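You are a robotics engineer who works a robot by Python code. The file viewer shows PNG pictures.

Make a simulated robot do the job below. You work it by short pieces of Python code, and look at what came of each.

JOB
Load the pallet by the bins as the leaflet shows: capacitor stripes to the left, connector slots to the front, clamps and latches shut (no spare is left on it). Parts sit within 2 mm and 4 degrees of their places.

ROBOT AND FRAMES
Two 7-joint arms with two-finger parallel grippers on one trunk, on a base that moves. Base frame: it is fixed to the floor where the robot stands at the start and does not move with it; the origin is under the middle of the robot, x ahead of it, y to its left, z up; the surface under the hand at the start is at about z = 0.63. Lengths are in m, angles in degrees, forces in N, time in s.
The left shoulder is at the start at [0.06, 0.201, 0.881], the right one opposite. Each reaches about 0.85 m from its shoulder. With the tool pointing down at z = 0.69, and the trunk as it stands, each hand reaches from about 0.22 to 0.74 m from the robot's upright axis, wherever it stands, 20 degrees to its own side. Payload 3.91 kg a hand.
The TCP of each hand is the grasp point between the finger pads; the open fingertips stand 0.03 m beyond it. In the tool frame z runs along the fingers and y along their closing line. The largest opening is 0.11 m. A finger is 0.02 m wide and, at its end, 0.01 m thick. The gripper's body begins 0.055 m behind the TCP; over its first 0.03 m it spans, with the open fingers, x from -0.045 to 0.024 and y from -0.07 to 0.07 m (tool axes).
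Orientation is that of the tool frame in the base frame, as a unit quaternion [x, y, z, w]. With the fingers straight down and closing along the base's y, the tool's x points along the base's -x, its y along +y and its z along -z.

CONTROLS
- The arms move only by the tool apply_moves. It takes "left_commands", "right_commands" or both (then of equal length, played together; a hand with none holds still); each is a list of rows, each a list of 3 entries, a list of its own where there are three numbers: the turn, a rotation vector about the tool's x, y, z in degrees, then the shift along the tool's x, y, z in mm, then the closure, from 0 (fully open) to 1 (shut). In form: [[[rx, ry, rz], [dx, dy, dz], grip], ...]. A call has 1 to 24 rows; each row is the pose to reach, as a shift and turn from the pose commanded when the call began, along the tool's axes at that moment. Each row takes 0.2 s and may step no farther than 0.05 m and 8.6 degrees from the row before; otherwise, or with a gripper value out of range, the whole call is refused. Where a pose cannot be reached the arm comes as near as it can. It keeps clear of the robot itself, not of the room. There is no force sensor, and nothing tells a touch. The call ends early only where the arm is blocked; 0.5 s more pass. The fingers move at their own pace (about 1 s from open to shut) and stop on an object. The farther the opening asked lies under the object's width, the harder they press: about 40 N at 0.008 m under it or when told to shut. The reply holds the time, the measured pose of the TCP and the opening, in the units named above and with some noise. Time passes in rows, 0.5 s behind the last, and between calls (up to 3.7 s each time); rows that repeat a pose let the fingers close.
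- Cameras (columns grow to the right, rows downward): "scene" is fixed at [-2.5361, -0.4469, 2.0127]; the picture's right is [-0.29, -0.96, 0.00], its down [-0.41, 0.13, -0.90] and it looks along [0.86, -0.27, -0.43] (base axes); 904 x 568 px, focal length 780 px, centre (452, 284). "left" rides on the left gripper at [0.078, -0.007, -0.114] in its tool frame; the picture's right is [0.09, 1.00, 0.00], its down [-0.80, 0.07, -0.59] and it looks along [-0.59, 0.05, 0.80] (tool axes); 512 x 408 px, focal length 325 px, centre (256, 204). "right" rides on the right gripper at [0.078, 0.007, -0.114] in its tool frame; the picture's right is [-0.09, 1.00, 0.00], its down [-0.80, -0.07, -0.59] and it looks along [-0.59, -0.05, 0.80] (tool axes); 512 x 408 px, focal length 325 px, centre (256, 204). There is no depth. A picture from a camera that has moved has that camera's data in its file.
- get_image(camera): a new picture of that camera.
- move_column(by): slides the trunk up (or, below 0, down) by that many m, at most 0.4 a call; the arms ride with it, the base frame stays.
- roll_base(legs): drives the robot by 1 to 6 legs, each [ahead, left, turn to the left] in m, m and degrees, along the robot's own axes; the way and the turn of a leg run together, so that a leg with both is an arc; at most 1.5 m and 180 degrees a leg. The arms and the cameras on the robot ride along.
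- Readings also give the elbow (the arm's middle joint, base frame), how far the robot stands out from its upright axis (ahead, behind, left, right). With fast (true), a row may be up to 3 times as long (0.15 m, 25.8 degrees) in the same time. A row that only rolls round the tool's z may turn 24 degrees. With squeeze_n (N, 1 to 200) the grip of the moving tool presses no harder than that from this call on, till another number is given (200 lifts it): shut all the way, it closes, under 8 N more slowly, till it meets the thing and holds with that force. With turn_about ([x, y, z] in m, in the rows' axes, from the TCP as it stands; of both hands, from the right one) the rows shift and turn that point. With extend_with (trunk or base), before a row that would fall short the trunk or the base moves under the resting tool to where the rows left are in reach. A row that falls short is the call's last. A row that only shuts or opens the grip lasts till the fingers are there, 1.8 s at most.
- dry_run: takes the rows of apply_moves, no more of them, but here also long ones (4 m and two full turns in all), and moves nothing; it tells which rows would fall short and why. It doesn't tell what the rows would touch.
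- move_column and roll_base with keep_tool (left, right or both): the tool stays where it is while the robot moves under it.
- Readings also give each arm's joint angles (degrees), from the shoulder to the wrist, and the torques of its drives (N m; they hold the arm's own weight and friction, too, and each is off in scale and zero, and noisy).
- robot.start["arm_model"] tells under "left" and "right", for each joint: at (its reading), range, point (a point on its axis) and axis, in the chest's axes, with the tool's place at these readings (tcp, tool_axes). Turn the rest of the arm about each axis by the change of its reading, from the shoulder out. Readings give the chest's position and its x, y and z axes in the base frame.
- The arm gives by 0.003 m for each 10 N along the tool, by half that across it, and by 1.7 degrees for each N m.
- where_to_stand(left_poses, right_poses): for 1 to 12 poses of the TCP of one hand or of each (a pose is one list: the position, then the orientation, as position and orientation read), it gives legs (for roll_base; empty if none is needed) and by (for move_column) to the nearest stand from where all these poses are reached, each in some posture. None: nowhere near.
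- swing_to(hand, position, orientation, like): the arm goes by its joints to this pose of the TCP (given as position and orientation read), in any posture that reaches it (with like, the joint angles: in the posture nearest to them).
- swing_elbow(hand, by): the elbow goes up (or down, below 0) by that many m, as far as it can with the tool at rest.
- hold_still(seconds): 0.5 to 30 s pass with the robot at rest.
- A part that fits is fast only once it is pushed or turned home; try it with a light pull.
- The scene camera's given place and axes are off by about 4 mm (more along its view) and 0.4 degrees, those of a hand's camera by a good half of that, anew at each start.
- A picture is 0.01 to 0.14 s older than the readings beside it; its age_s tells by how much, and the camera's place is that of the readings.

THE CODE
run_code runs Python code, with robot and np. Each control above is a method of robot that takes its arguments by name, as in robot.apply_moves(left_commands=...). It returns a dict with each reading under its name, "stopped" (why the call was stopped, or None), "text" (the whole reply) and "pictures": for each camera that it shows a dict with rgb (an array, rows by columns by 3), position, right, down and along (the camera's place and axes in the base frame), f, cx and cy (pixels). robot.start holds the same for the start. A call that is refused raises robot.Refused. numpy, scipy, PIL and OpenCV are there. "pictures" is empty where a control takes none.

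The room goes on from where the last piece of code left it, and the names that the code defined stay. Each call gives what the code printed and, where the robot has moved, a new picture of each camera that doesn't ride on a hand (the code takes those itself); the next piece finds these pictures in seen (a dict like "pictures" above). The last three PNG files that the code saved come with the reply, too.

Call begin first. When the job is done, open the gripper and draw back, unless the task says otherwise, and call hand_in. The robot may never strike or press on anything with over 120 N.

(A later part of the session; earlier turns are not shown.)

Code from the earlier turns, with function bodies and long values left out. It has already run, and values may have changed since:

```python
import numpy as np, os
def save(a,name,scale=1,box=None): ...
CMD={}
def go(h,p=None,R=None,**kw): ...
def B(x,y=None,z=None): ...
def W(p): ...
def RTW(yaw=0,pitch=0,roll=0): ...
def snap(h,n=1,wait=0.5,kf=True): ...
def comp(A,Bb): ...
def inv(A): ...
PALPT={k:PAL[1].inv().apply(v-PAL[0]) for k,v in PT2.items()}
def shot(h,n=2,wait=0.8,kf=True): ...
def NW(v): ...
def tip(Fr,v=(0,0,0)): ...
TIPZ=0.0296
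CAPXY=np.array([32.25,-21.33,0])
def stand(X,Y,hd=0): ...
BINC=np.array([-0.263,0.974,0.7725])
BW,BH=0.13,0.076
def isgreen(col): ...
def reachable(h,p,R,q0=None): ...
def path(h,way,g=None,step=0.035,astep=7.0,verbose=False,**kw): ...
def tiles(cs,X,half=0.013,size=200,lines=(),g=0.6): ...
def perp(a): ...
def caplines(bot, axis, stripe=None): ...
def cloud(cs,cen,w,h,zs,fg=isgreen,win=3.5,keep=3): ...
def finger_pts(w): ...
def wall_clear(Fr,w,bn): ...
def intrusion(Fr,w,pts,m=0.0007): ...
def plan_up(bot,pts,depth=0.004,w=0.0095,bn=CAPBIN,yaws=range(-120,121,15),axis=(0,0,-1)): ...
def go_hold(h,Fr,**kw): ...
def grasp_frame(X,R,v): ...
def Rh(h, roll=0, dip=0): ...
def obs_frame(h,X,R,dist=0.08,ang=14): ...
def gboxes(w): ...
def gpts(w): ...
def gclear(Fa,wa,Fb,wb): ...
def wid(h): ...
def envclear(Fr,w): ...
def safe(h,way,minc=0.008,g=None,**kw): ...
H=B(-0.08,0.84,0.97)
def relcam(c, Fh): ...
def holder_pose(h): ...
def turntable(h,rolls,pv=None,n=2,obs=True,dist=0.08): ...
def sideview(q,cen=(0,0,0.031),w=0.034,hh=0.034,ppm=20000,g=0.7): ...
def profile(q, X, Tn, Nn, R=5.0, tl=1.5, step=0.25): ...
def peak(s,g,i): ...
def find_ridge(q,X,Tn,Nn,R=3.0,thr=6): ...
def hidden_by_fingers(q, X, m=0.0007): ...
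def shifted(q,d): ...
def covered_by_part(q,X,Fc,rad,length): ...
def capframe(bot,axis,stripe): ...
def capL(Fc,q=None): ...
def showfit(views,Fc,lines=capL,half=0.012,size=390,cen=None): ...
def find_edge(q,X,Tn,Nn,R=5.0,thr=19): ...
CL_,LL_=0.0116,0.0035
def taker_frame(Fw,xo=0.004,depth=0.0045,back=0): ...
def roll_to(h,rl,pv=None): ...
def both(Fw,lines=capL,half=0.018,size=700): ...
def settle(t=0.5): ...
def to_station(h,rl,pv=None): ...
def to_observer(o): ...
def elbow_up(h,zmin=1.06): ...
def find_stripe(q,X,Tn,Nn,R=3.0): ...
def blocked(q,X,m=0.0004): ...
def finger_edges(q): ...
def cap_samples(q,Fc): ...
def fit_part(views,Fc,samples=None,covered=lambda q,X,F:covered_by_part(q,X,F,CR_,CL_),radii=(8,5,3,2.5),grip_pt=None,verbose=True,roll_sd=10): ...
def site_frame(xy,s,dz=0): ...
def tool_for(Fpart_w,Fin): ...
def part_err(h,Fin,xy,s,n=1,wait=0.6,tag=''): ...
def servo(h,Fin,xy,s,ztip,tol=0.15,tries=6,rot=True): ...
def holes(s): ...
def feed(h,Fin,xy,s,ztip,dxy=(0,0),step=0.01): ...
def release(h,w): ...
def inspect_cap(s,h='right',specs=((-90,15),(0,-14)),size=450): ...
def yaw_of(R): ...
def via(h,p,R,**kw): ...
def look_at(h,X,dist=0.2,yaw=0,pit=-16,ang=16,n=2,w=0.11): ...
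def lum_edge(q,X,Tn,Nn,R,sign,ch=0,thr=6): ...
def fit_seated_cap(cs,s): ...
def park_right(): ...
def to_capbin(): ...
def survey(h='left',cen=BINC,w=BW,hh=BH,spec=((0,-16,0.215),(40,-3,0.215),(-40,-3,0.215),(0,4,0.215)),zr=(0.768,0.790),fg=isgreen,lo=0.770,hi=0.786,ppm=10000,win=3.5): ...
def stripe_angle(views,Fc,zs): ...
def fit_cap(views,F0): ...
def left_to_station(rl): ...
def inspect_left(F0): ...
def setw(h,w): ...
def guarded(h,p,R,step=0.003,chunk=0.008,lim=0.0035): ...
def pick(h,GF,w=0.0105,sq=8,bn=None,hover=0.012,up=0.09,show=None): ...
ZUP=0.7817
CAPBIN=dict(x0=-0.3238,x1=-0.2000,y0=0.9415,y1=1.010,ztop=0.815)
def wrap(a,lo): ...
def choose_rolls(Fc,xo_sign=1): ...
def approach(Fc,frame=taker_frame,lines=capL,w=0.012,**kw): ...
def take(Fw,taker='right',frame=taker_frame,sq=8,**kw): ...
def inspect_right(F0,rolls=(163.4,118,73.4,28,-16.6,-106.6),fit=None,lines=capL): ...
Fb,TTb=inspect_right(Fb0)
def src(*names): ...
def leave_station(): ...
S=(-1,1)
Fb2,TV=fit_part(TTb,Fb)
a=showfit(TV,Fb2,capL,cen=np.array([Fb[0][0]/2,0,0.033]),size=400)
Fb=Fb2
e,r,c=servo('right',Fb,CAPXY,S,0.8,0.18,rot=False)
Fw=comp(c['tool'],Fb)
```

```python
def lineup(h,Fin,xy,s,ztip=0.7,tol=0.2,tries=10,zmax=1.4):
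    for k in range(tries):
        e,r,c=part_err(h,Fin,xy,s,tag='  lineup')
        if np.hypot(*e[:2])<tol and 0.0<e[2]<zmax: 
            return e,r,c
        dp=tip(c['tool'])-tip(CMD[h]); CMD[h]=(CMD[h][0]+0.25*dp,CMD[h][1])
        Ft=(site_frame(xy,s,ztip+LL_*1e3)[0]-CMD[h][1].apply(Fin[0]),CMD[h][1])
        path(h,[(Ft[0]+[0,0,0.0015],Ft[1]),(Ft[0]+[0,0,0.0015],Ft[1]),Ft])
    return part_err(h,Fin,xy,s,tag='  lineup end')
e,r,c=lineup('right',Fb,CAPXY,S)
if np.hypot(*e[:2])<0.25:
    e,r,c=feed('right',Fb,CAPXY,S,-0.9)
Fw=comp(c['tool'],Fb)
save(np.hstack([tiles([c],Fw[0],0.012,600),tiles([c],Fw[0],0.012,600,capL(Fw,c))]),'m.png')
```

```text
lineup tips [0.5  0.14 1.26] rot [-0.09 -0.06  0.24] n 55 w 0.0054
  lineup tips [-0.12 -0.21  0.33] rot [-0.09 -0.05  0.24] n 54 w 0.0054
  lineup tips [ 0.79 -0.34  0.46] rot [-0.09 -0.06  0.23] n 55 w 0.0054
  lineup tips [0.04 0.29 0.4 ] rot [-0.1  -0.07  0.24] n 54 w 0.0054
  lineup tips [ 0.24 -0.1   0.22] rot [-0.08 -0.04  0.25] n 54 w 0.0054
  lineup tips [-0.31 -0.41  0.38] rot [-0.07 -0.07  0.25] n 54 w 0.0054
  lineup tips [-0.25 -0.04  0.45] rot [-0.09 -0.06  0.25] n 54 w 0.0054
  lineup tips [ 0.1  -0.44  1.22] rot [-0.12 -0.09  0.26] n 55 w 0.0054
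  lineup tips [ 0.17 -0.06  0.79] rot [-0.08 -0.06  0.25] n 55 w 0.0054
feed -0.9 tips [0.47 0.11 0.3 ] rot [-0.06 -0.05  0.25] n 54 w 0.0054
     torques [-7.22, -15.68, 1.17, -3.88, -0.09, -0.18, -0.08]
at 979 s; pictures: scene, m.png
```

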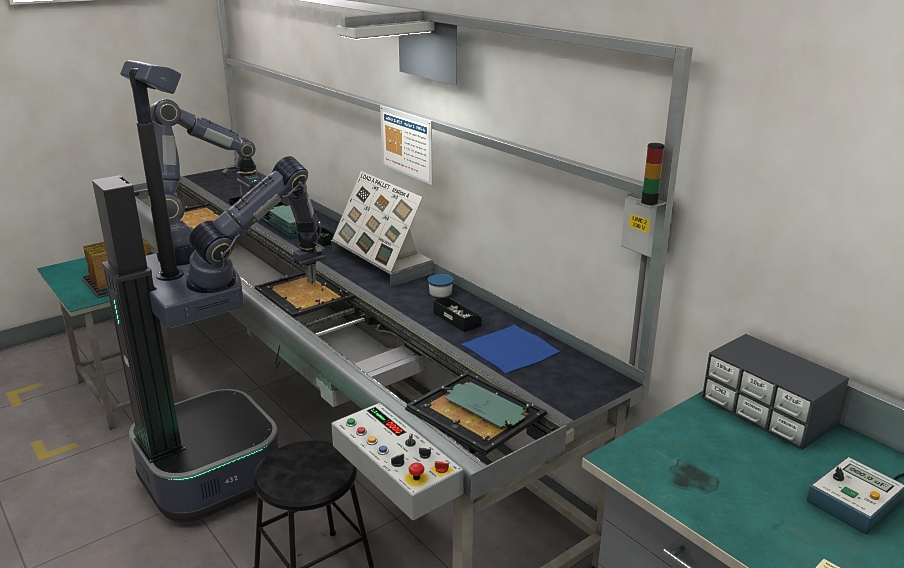

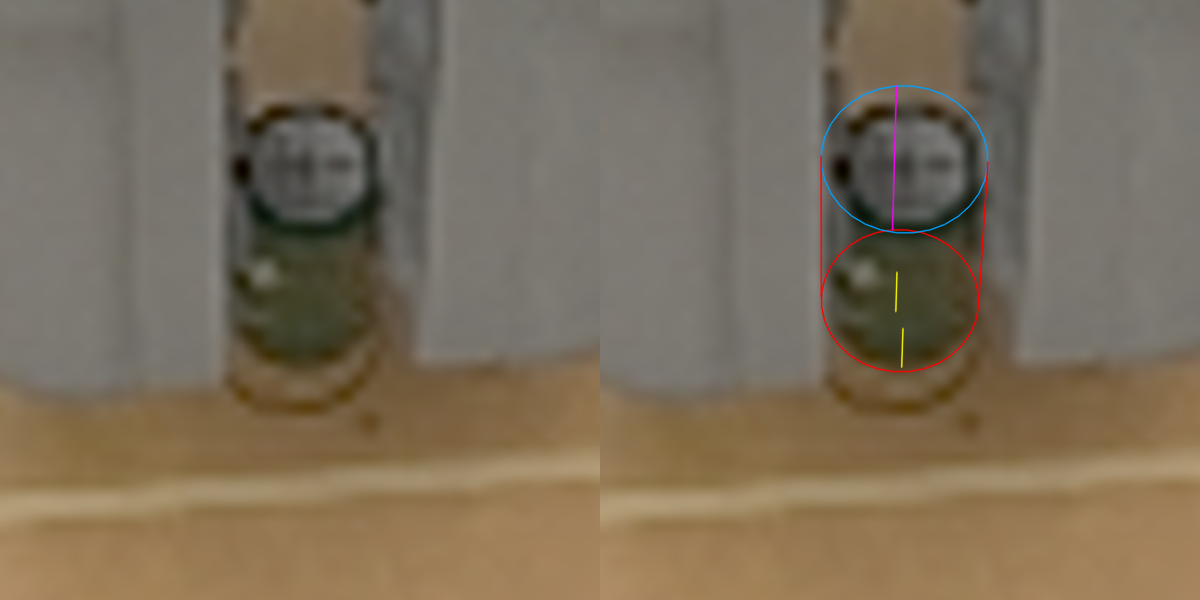

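```python
def peck(h,Fin,xy,s,depth=-0.9,tries=8,dxy=(0,0),zin=-0.25,up=1.2):
    log=[]
    for k in range(tries):
        P=lambda z:(site_frame(xy+[dxy[0],dxy[1],0],s,z+LL_*1e3)[0]-CMD[h][1].apply(Fin[0]),CMD[h][1])
        path(h,[P(up),P(up)]); e0,r,c=part_err(h,Fin,xy,s,tag='  up  ')
        dp=tip(c['tool'])-tip(CMD[h]); CMD[h]=(CMD[h][0]+0.3*dp,CMD[h][1])
        path(h,[P(up/2-0.3),P(depth/2),P(depth)]); e,r,c=part_err(h,Fin,xy,s,tag='  peck'); log.append(e)
        if e[2]<zin: return True,e,c
    return False,e,c
ok,e,c=peck('right',Fb,CAPXY,S,tries=5)
Fw=comp(c['tool'],Fb)
save(np.hstack([tiles([c],Fw[0],0.012,600),tiles([c],Fw[0],0.012,600,capL(Fw,c))]),'m.png'); print(ok)
```

```text
up   tips [0.01 0.37 0.87] rot [-0.11 -0.06  0.26] n 54 w 0.0054
  peck tips [-0.35  0.11 -1.06] rot [-0.09 -0.07  0.22] n 54 w 0.0054
True
at 982 s; pictures: scene, m.png
```

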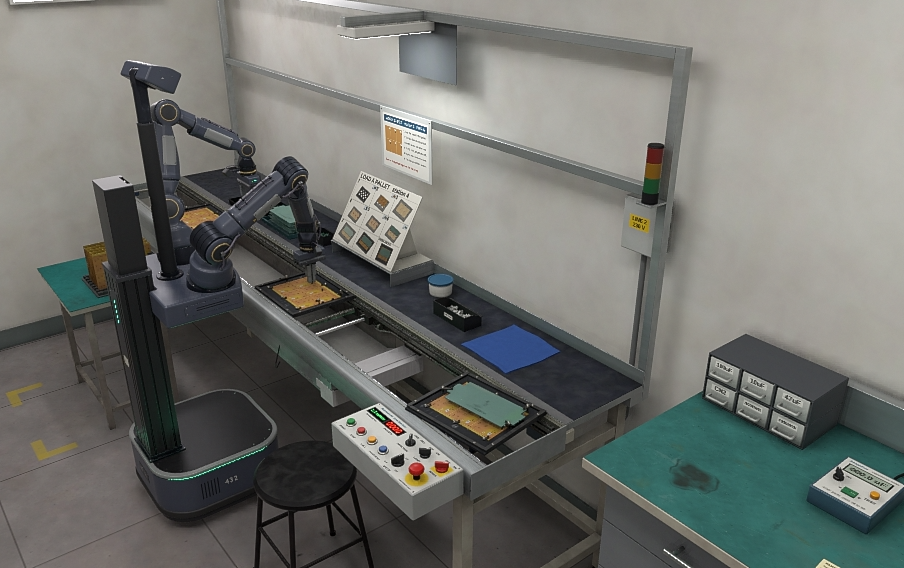

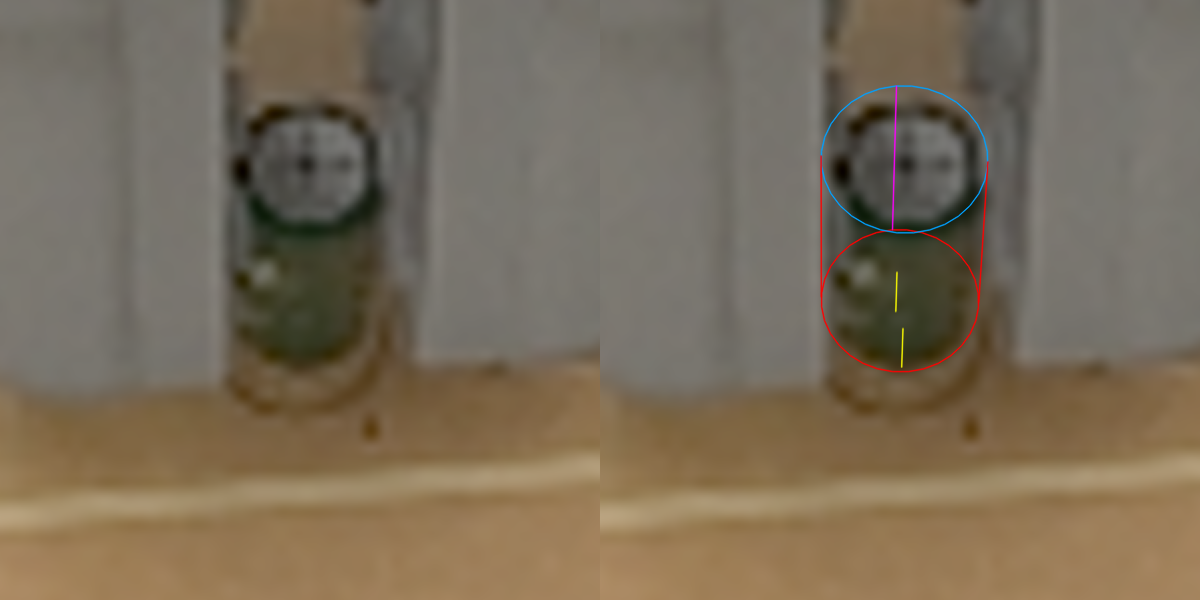

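```python
for z in (-2.0,-3.1,-4.1):
    e,r,c=feed('right',Fb,CAPXY,S,z)
    if e[2]>z+1.0: break
Fw=comp(c['tool'],Fb)
save(np.hstack([tiles([c],Fw[0],0.012,600),tiles([c],Fw[0],0.012,600,capL(Fw,c))]),'m.png')
```

```text
feed -2.0 tips [ 0.12  0.25 -1.73] rot [-0.11 -0.07  0.24] n 54 w 0.0054
     torques [-7.96, -17.06, 1.52, -4.05, -0.05, -0.11, -0.08]
feed -3.1 tips [-0.33  0.25 -3.08] rot [-0.12 -0.05  0.27] n 54 w 0.0054
     torques [-7.85, -17.23, 1.47, -4.07, -0.08, -0.2, -0.09]
feed -4.1 tips [-0.38 -0.05 -3.13] rot [-0.04 -0.09  0.29] n 55 w 0.0054
     torques [-7.79, -15.97, 1.43, -2.99, 0.08, -0.07, -0.08]
at 985 s; pictures: scene, m.png
```

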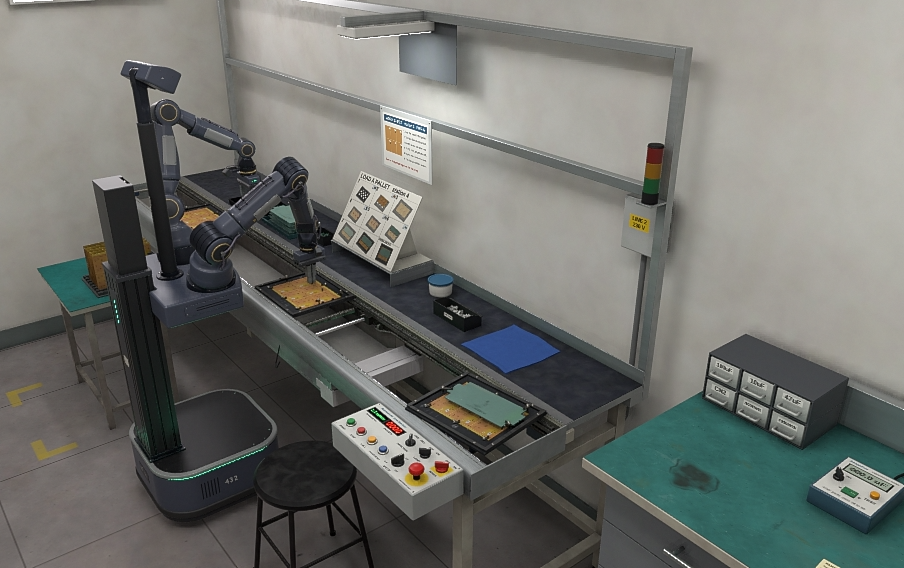

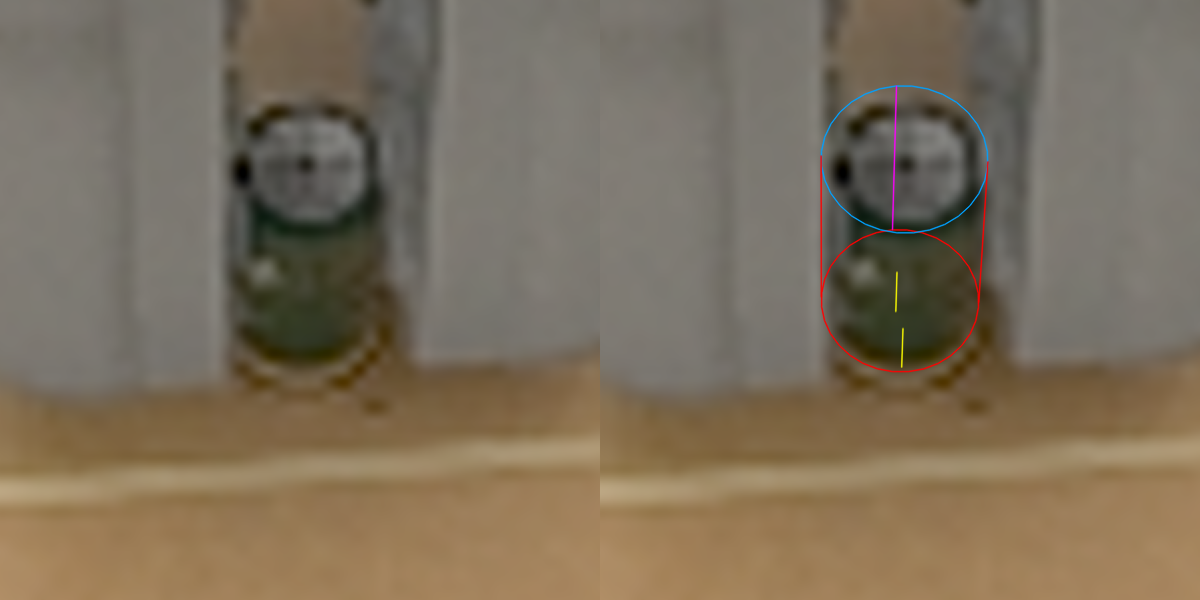

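```python
release('right',0.012); setw('right',0.11)
a,cs=inspect_cap(S); save(a,'m.png'); F=fit_seated_cap(cs,S)
DONE_CAP=[(0,1),(-1,1)]
```

```text
right width 0.0126 None
right width 0.11 None
cap (-1, 1) offset [-0.35  0.11  0.07] rot [0.4 0.8 2.5] n [26 30 40] res 0.36
at 1002 s; pictures: scene, m.png
```

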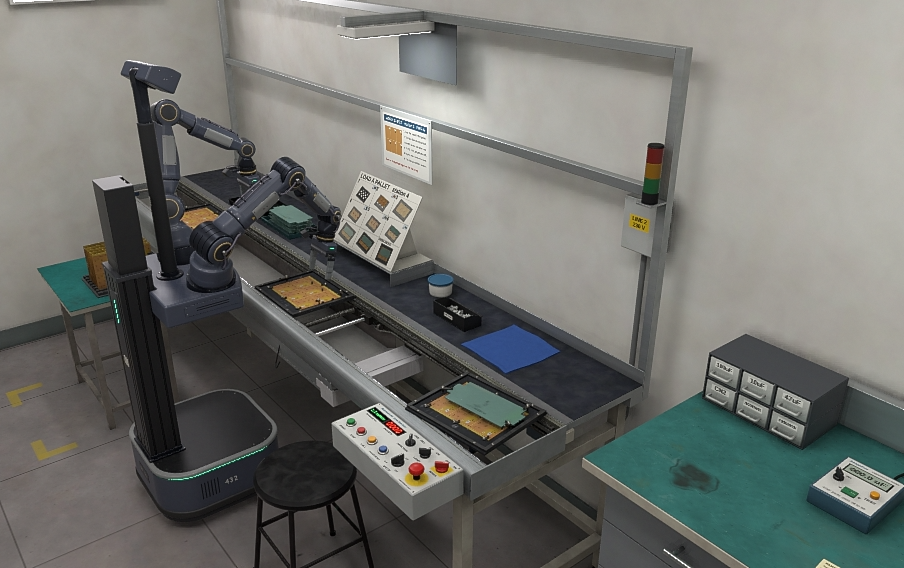

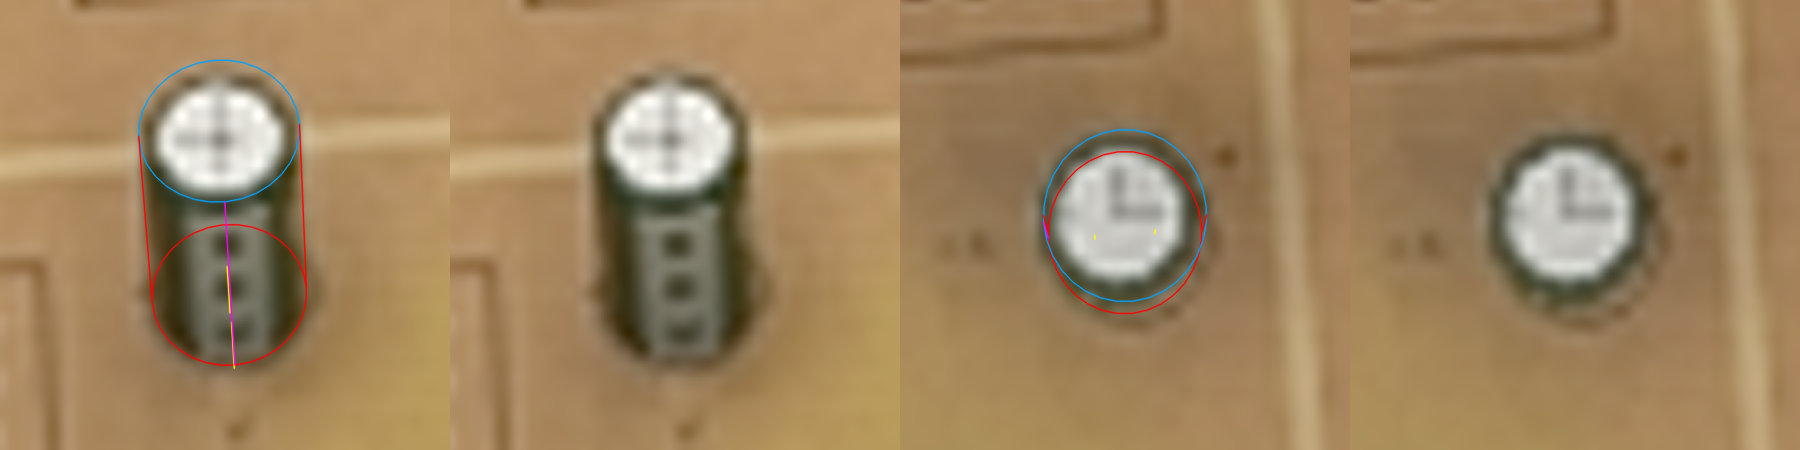

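```python
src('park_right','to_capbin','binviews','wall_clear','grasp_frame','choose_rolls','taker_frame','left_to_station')
park_right(); to_capbin(); cs=survey(); SV=cs
```

```text
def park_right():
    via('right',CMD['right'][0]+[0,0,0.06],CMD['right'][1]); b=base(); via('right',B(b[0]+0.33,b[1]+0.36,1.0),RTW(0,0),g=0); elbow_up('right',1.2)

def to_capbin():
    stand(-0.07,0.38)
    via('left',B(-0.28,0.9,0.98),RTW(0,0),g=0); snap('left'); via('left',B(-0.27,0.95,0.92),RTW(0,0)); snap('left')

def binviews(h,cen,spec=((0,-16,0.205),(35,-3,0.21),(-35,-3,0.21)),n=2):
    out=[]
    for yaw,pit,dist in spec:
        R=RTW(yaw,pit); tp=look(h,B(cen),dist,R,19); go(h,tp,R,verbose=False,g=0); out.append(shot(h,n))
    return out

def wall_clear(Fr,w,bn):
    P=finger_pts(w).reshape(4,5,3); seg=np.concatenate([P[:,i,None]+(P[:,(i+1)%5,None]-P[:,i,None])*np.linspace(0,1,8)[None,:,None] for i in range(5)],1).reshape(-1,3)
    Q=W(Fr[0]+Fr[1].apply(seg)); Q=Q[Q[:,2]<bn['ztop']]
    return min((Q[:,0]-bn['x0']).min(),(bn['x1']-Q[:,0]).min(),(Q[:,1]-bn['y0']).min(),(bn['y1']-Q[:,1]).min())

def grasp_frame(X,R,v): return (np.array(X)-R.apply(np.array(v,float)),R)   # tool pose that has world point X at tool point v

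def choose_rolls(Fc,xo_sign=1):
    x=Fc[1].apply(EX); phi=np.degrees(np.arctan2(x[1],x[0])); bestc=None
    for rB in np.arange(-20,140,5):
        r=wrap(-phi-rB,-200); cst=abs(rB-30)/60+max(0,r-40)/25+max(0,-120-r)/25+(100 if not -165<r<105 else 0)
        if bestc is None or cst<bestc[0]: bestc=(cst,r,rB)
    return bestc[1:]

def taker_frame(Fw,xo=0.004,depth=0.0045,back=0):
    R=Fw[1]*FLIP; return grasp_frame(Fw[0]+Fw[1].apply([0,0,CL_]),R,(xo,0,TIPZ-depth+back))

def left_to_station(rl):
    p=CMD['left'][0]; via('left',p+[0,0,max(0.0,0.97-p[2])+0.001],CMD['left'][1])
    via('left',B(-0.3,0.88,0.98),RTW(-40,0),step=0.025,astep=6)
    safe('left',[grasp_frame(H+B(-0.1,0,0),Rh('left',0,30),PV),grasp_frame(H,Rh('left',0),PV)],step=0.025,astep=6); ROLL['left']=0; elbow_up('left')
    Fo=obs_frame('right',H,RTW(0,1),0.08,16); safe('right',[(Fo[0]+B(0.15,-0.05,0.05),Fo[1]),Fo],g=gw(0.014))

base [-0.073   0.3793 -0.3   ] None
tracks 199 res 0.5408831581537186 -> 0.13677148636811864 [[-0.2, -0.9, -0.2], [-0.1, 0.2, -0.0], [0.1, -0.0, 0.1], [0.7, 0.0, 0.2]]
at 1021 s; pictures: scene, m.png
```

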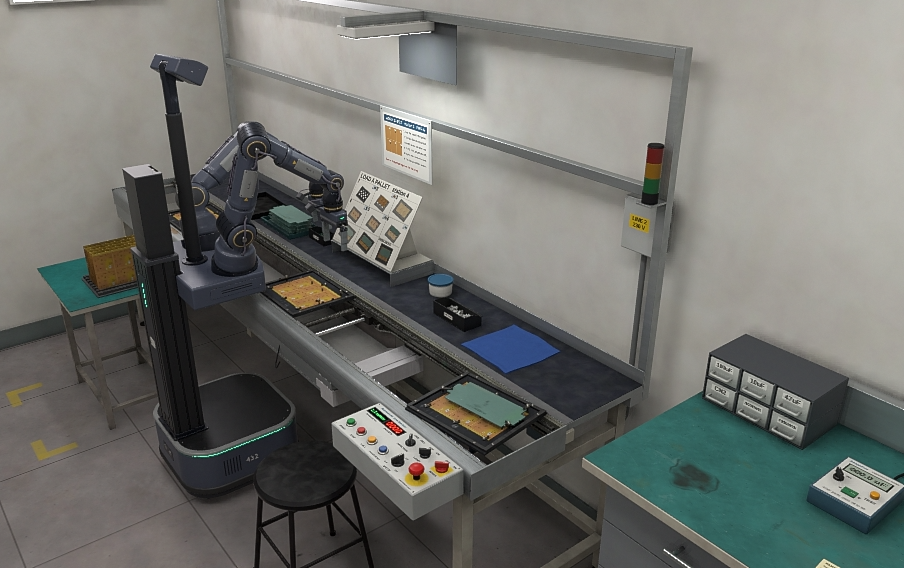

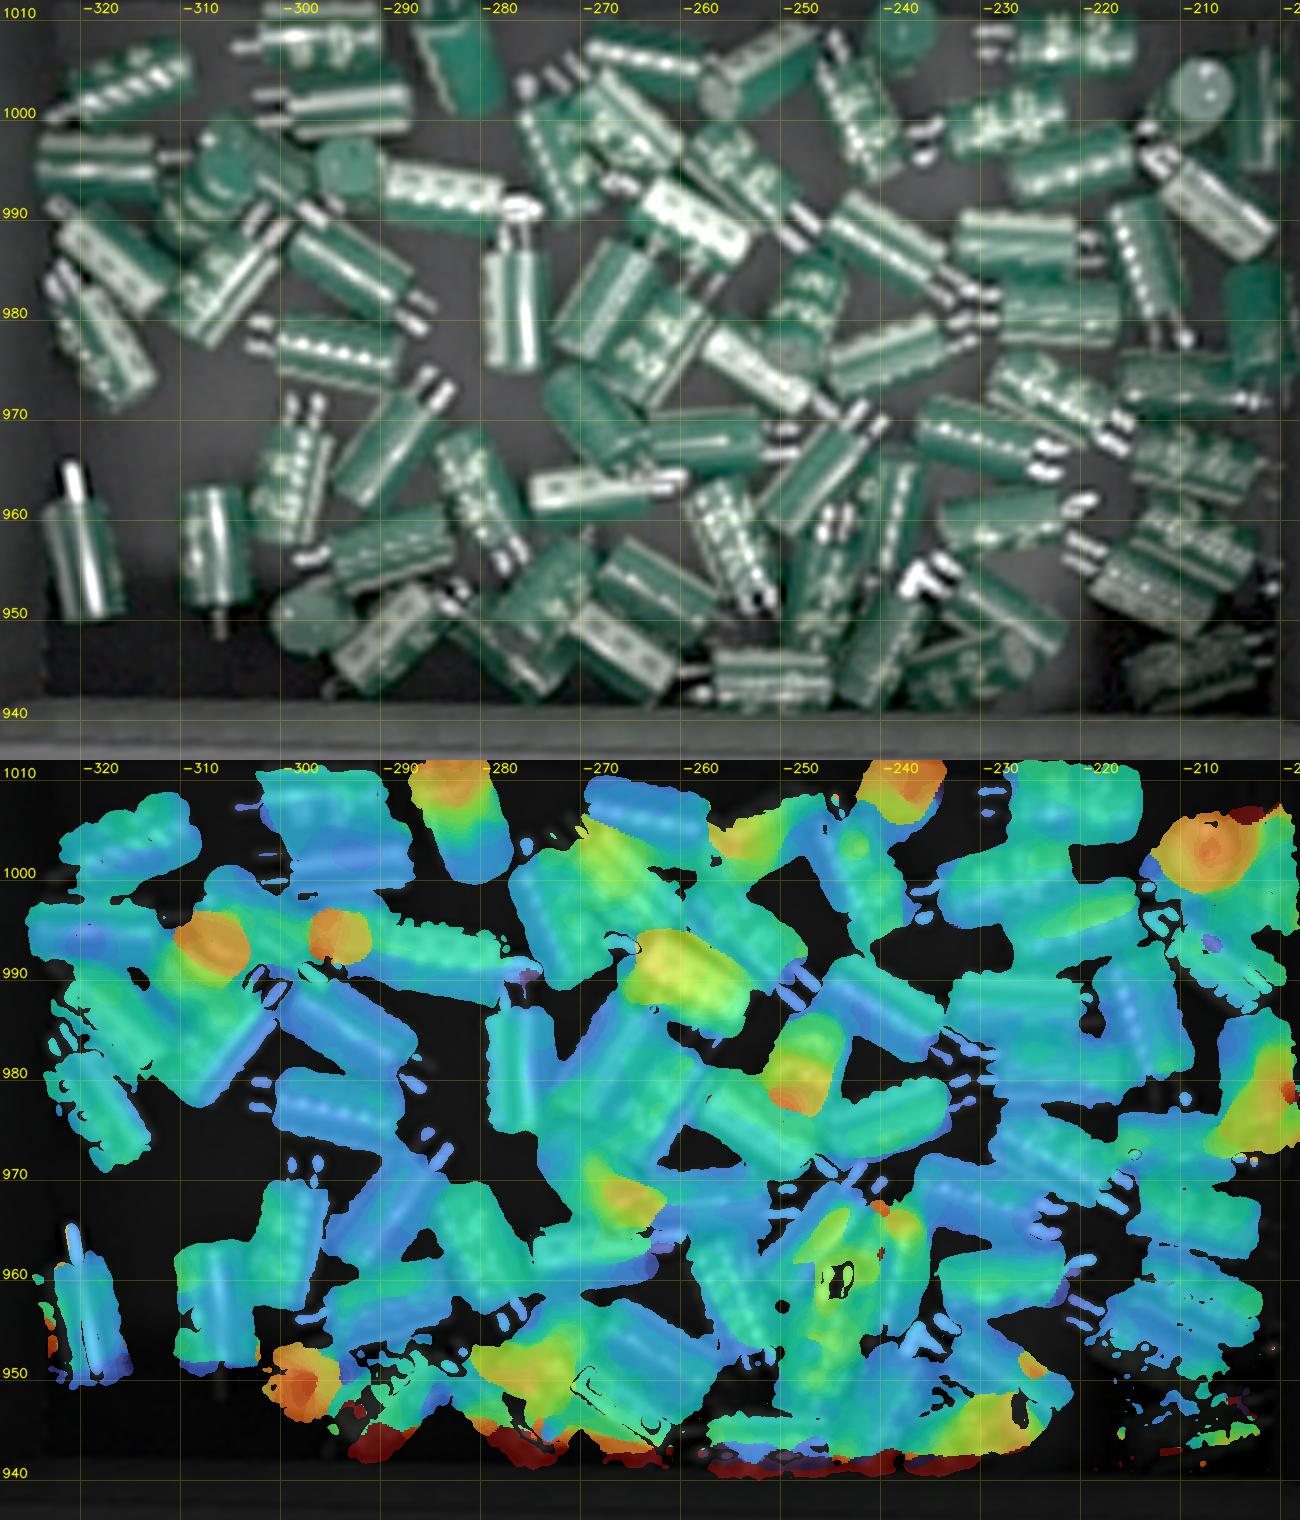

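```python
def getcloud(cs,cen=BINC,w=BW,hh=BH,zr=(0.768,0.790),fg=isgreen):
    P,col=cloud(cs,cen,w,hh,np.arange(*zr,0.0005),fg=fg); return P
CLD=getcloud(SV); print(CLD.shape)
def face_at(P,xy,zmin,rad=0.0045):
    c=np.array(xy,float)
    for k in range(4):
        m=(np.hypot(*(P[:,:2]-c).T)<rad)&(P[:,2]>zmin); c=P[m,:2].mean(0)
    return np.r_[c,np.median(P[m,2])],m.sum()
o=[]
for nm,xy in dict(U2=(-0.292,0.9935),U1=(-0.304,0.9935),U5=(-0.296,0.951),T=(-0.2665,0.969)).items():
    c,n=face_at(CLD,xy,0.780 if nm!='T' else 0.779); print(nm,(c*1e3).round(1),n)
    U=B(c[0],c[1],ZUP); o.append(tiles(SV,U,0.012,330,caplines(U,[0,0,-1])))
save(np.vstack(o),'m.png')
```

```text
(121412, 3)
U2 [-293.9  993.2  781. ] 333
U1 [-304.8  992.3  781. ] 654
U5 [-296.5  949.9  782. ] 721
T [-264.8  968.   779.5] 336
at 1021 s; pictures: m.png
```

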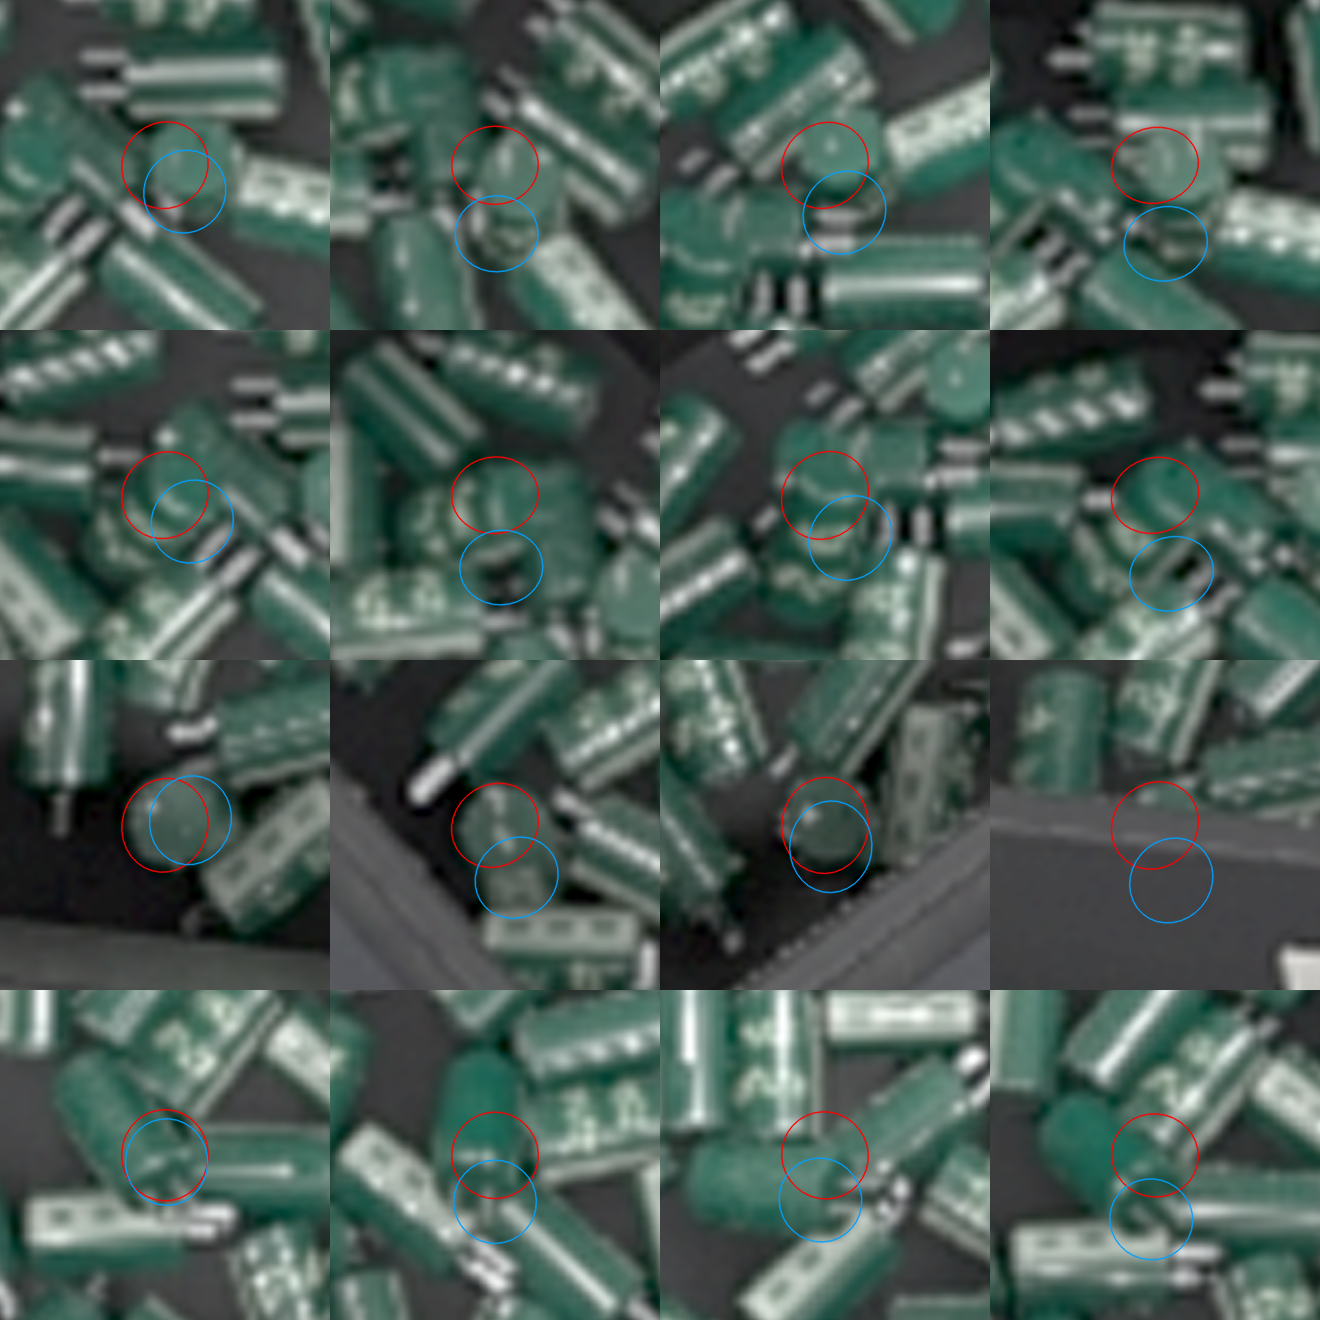

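```python
def finger_clear(GF,w,P):
    # P: W points; distance to the two finger columns (open upward)
    L=GF[1].inv().apply(B(P)-GF[0]); th=0.0105+np.clip(TIPZ-L[:,2],0,0.03)*0.14
    dx=np.abs(L[:,0])-0.010; dy=np.maximum(w/2-np.abs(L[:,1]),np.abs(L[:,1])-w/2-th); dz=L[:,2]-TIPZ
    d=np.stack([dx,dy,dz],1); out=np.linalg.norm(np.maximum(d,0),axis=1)+np.minimum(d.max(1),0)
    return np.percentile(out,100*25/len(out))
def plan_up(U,axis=(0,0,-1),w=0.0105,depth=0.0046,P=None,xos=np.arange(-0.007,0.0071,0.001),yaws=np.arange(-130,131,5),top=12,bn=None):
    P=CLD if P is None else P; Uw=W(U); P=P[np.hypot(*(P[:,:2]-Uw[:2]).T)<0.03]
    a=B(np.array(axis,float)); a/=np.linalg.norm(a); d=B(P)-U; r=np.linalg.norm(d-np.outer(d@a,a),axis=1); P=P[r>0.0045]
    res=[]
    for yaw in yaws:
        for xo in xos:
            GF=grasp_frame(U,RTW(yaw,0),(xo,0,TIPZ-depth)); wc=wall_clear(GF,w,bn or CAPBIN)
            if wc<0.001: continue
            fc=finger_clear(GF,w,P); res.append((min(wc,0.004)*0.5+min(fc,0.002)-abs(xo)*0.08,yaw,xo,wc,fc))
    res.sort(reverse=True)
    for r in res[:top]: print('yaw %d xo %.1f wall %.1f clear %.1f'%(r[1],r[2]*1e3,r[3]*1e3,r[4]*1e3))
    return res
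U5=B(-0.2965,0.9499,ZUP); U2=B(-0.2926,0.9929,ZUP)
r=plan_up(U5,top=6); print(); r=plan_up(U2,top=8)
```

```text
yaw 5 xo 7.0 wall 3.6 clear 0.1
yaw 0 xo 7.0 wall 5.4 clear -0.1
yaw 10 xo 7.0 wall 1.9 clear 0.4
yaw 0 xo 6.0 wall 4.4 clear -0.7
yaw -5 xo 7.0 wall 3.6 clear -0.6
yaw 5 xo 6.0 wall 2.6 clear -0.2

yaw 35 xo -7.0 wall 2.9 clear 0.3
yaw 30 xo -7.0 wall 4.3 clear -0.5
yaw 40 xo -7.0 wall 1.7 clear 0.1
yaw 25 xo -7.0 wall 5.8 clear -1.3
yaw 35 xo -6.0 wall 2.1 clear -0.5
yaw 30 xo -6.0 wall 3.4 clear -1.4
yaw 25 xo -6.0 wall 4.9 clear -2.3
yaw 20 xo -7.0 wall 7.3 clear -2.3
at 1021 s; pictures: none, as the robot has not moved
```

```python
m=(CLD[:,0]>-0.292)&(CLD[:,0]<-0.280)&(CLD[:,1]>0.945)&(CLD[:,1]<0.967); Q=CLD[m]; print(np.percentile(Q[:,2],[50,90,97,99.5]), Q[Q[:,2]>0.7775].mean(0),(Q[:,2]>0.7775).sum())
xo=0.006; dp=0.0044; U=U5
GF=grasp_frame(U,RTW(4,0),(xo,0,TIPZ-dp)); pick('left',GF,show=caplines(U,[0,0,-1]))
```

```text
[0.7745 0.776  0.79   0.79  ] [-0.2873  0.9464  0.7883] 242
reach True [ -2.  60. -13.  74. -13.  46.   9.] wall 3.0
left width 0.0102 None
at depth err [ 1.2  1.2 -1.   0.   0.   0.3] [-6.31, -16.88, 0.75, -4.21, 0.11, 0.04, -0.06]
left width 0.0052 None
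lifted width 0.0056
at 1039 s; pictures: scene, m.png
```

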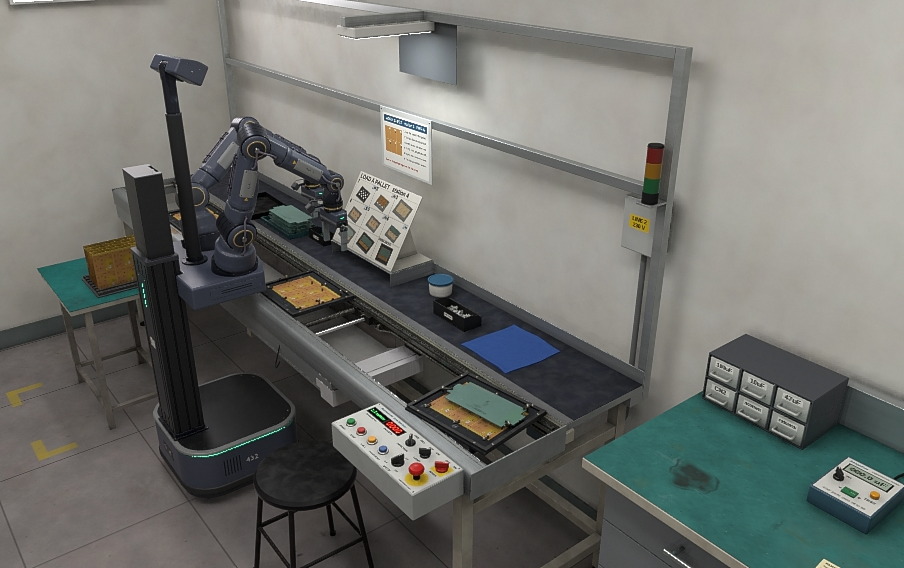

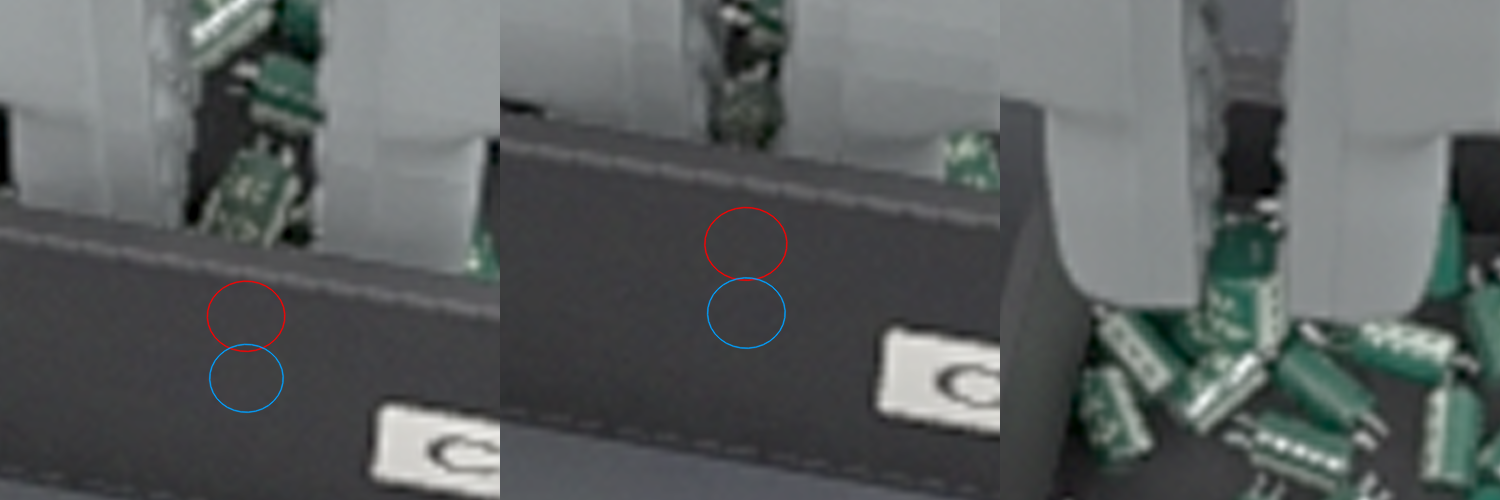

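```python
Fc,TT=inspect_left(capframe((xo,0,TIPZ-dp),(0,0,1),(1,0,0)))
```

```text
stripe score 0.86 0.5
{'fs': (32, 0.12), 'ft': (36, 0.32), 'ld': (24, 0.21), 'cb': (3, 1.06), 'fi': (48, 0.17), 'ct': (12, 0.4), 'cs': (68, 0.3)} bias [ 1.03 -0.65  0.   -0.04] shift [[-0.53, -0.2], [0.12, 0.6], [0.05, 0.62], [-0.03, 0.31]]
origin [ 6.61  0.01 24.62] axis [ 0.0171 -0.005   0.9998] x [-0.595  0.804  0.014] lead tips [ 6.55  0.02 21.12]
at 1063 s; pictures: scene, m2.png
```

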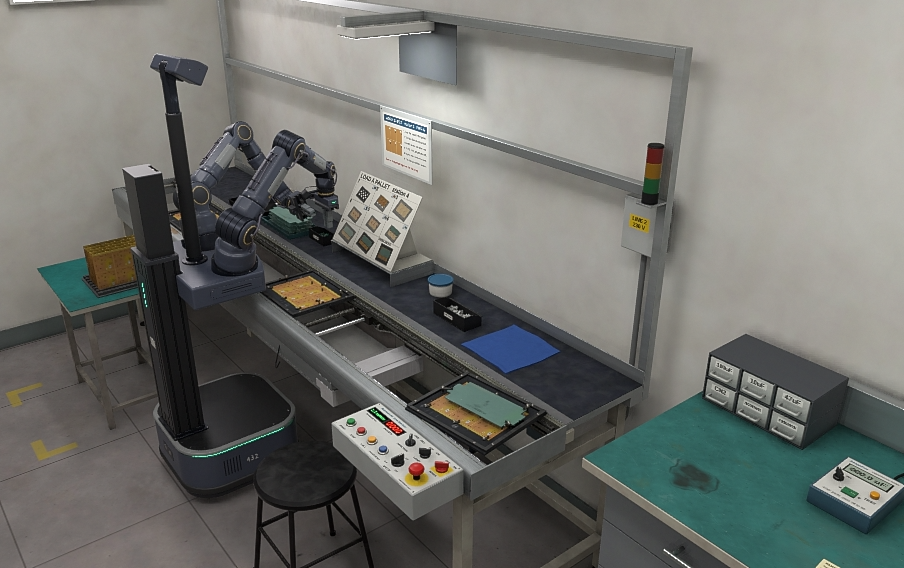

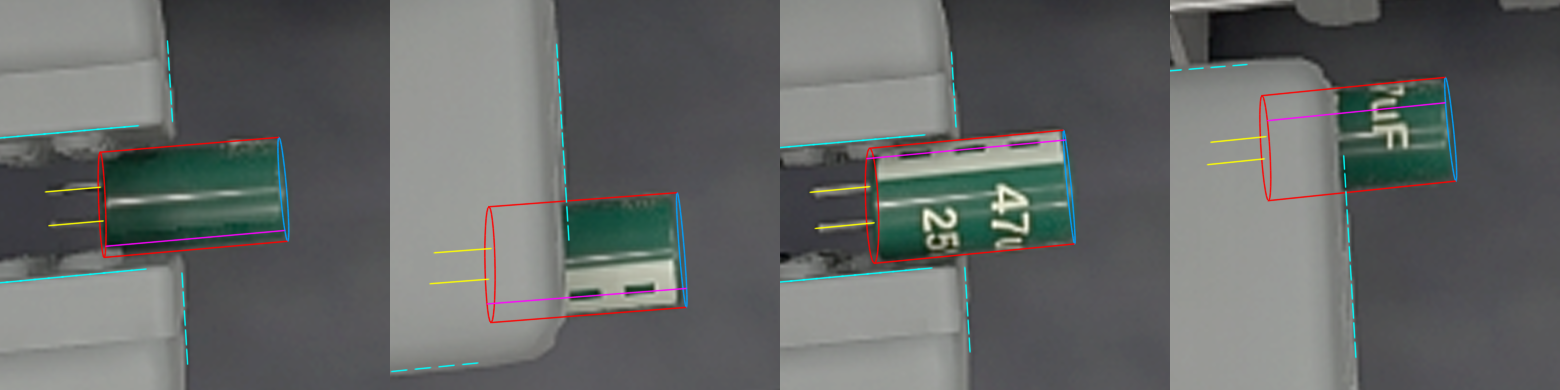

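```python
Fw=approach(Fc)
```

```text
rolls -121.48127516218442 -5
right width 0.0114 None
at 1075 s; pictures: scene, m.png
```

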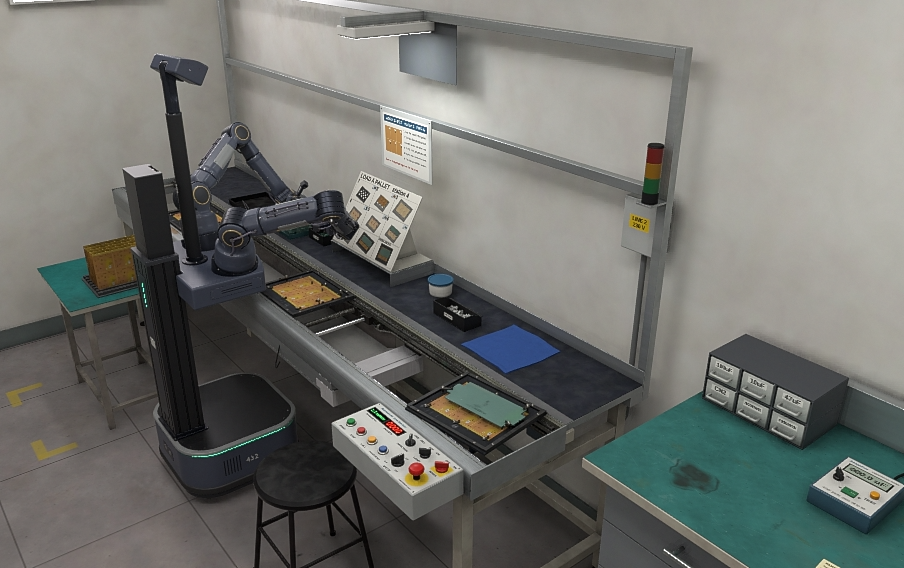

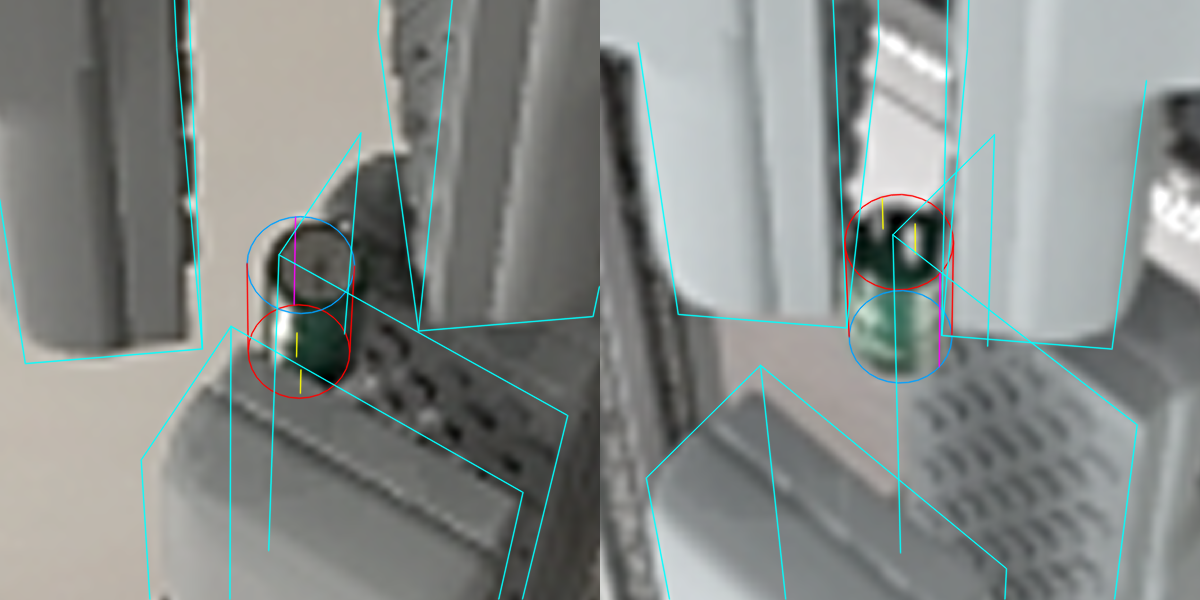

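```python
Fb0=comp(inv(taker_frame(Fw)),Fw); print(Fb0[0])
take(Fw); Fb,TTb=inspect_right(Fb0)
```

```text
[0.004  0.     0.0367]
right width 0.0054 None
left width 0.0112 None
giver open 0.0112
left width 0.0131 None
held 0.0053
{'fs': (32, 0.3), 'ft': (30, 0.15), 'ld': (60, 0.08), 'st': (24, 0.07), 'cb': (32, 0.22), 'fi': (48, 0.15), 'ct': (2, 1.17), 'cs': (108, 0.36)} bias [ 2.9   0.21 -0.32 -1.22] shift [[-1.14, -0.22], [-1.18, 0.05], [-1.03, 0.01], [-0.82, -0.29], [-1.44, -0.33], [-1.16, 0.0]]
origin [ 3.84 -0.05 35.5 ] axis [-0.0116  0.0119 -0.9999] x [ 0.999  0.03  -0.011] lead tips [ 3.88 -0.09 39.  ]
at 1113 s; pictures: scene, m2.png
```

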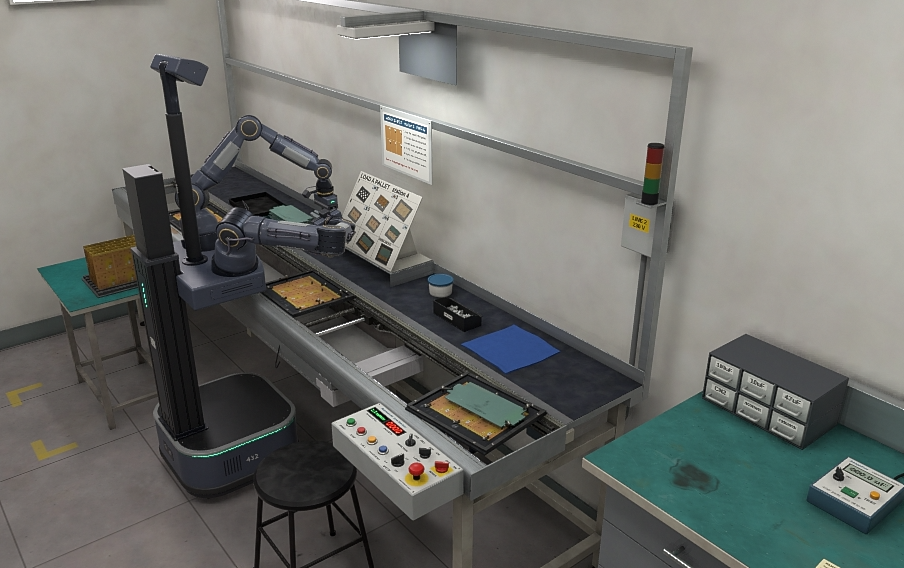

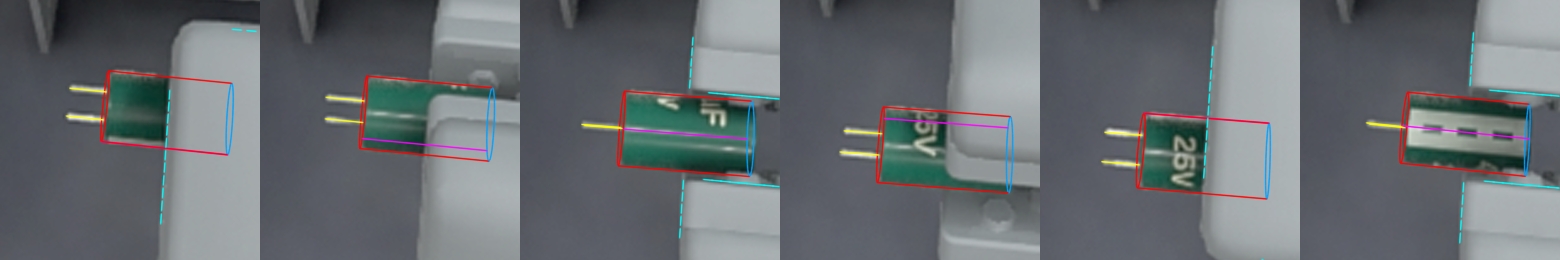

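```python
print(PALPT)
def hover(h,Fin,xy,s,lines=capL):
    go(h,*tool_for(site_frame(xy,s,60),Fin),step=0.02); snap(h)
    go(h,*tool_for(site_frame(xy,s,24),Fin),step=0.02)
    e,r,c=part_err(h,Fin,xy,s); Fw=comp(c['tool'],Fin)
    save(np.hstack([tiles([c],Fw[0],0.04,600,lines(Fw,c)+lines(site_frame(xy,s))),tiles([c],Fw[0],0.012,600,lines(Fw,c))]),'m.png'); return c
leave_station(); S=(1,1); c=hover('right',Fb,CAPXY,S)
```

```text
{'sBL': array([-0.1071,  0.1176,  0.0092]), 'sBR': array([0.104 , 0.1181, 0.0081]), 'sRB': array([0.1436, 0.0919, 0.0089]), 'sRF': array([ 0.1435, -0.0967,  0.0088]), 'cB': array([-0.0067,  0.0912,  0.0085]), 'lBR': array([0.1083, 0.09  , 0.0225]), 'lR': array([ 0.1237, -0.0095,  0.0228]), 'lL': array([-0.1267, -0.0075,  0.0222]), 'cFM': array([-0.0008, -0.0915,  0.0086]), 'cFR': array([ 0.108 , -0.0916,  0.0088]), 'pL': array([-0.1207, -0.0597,  0.0037]), 'pFR': array([ 0.0872, -0.087 ,  0.004 ]), 'pB': array([0.0871, 0.0868, 0.0039]), 'pR': array([0.1205, 0.0455, 0.0034]), 'cFL': array([-0.1108, -0.0916,  0.0077]), 'pFL': array([-0.0905, -0.0872,  0.0033]), 'sLF': array([-0.1503, -0.0999,  0.0008])}
base [ 0.0027  0.2604 -0.3   ] None
 tips [ 0.2  -0.11 21.02] rot [ 0.13  0.16 -0.01] n 53 w 0.0053
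at 1130 s; pictures: scene, m.png
```

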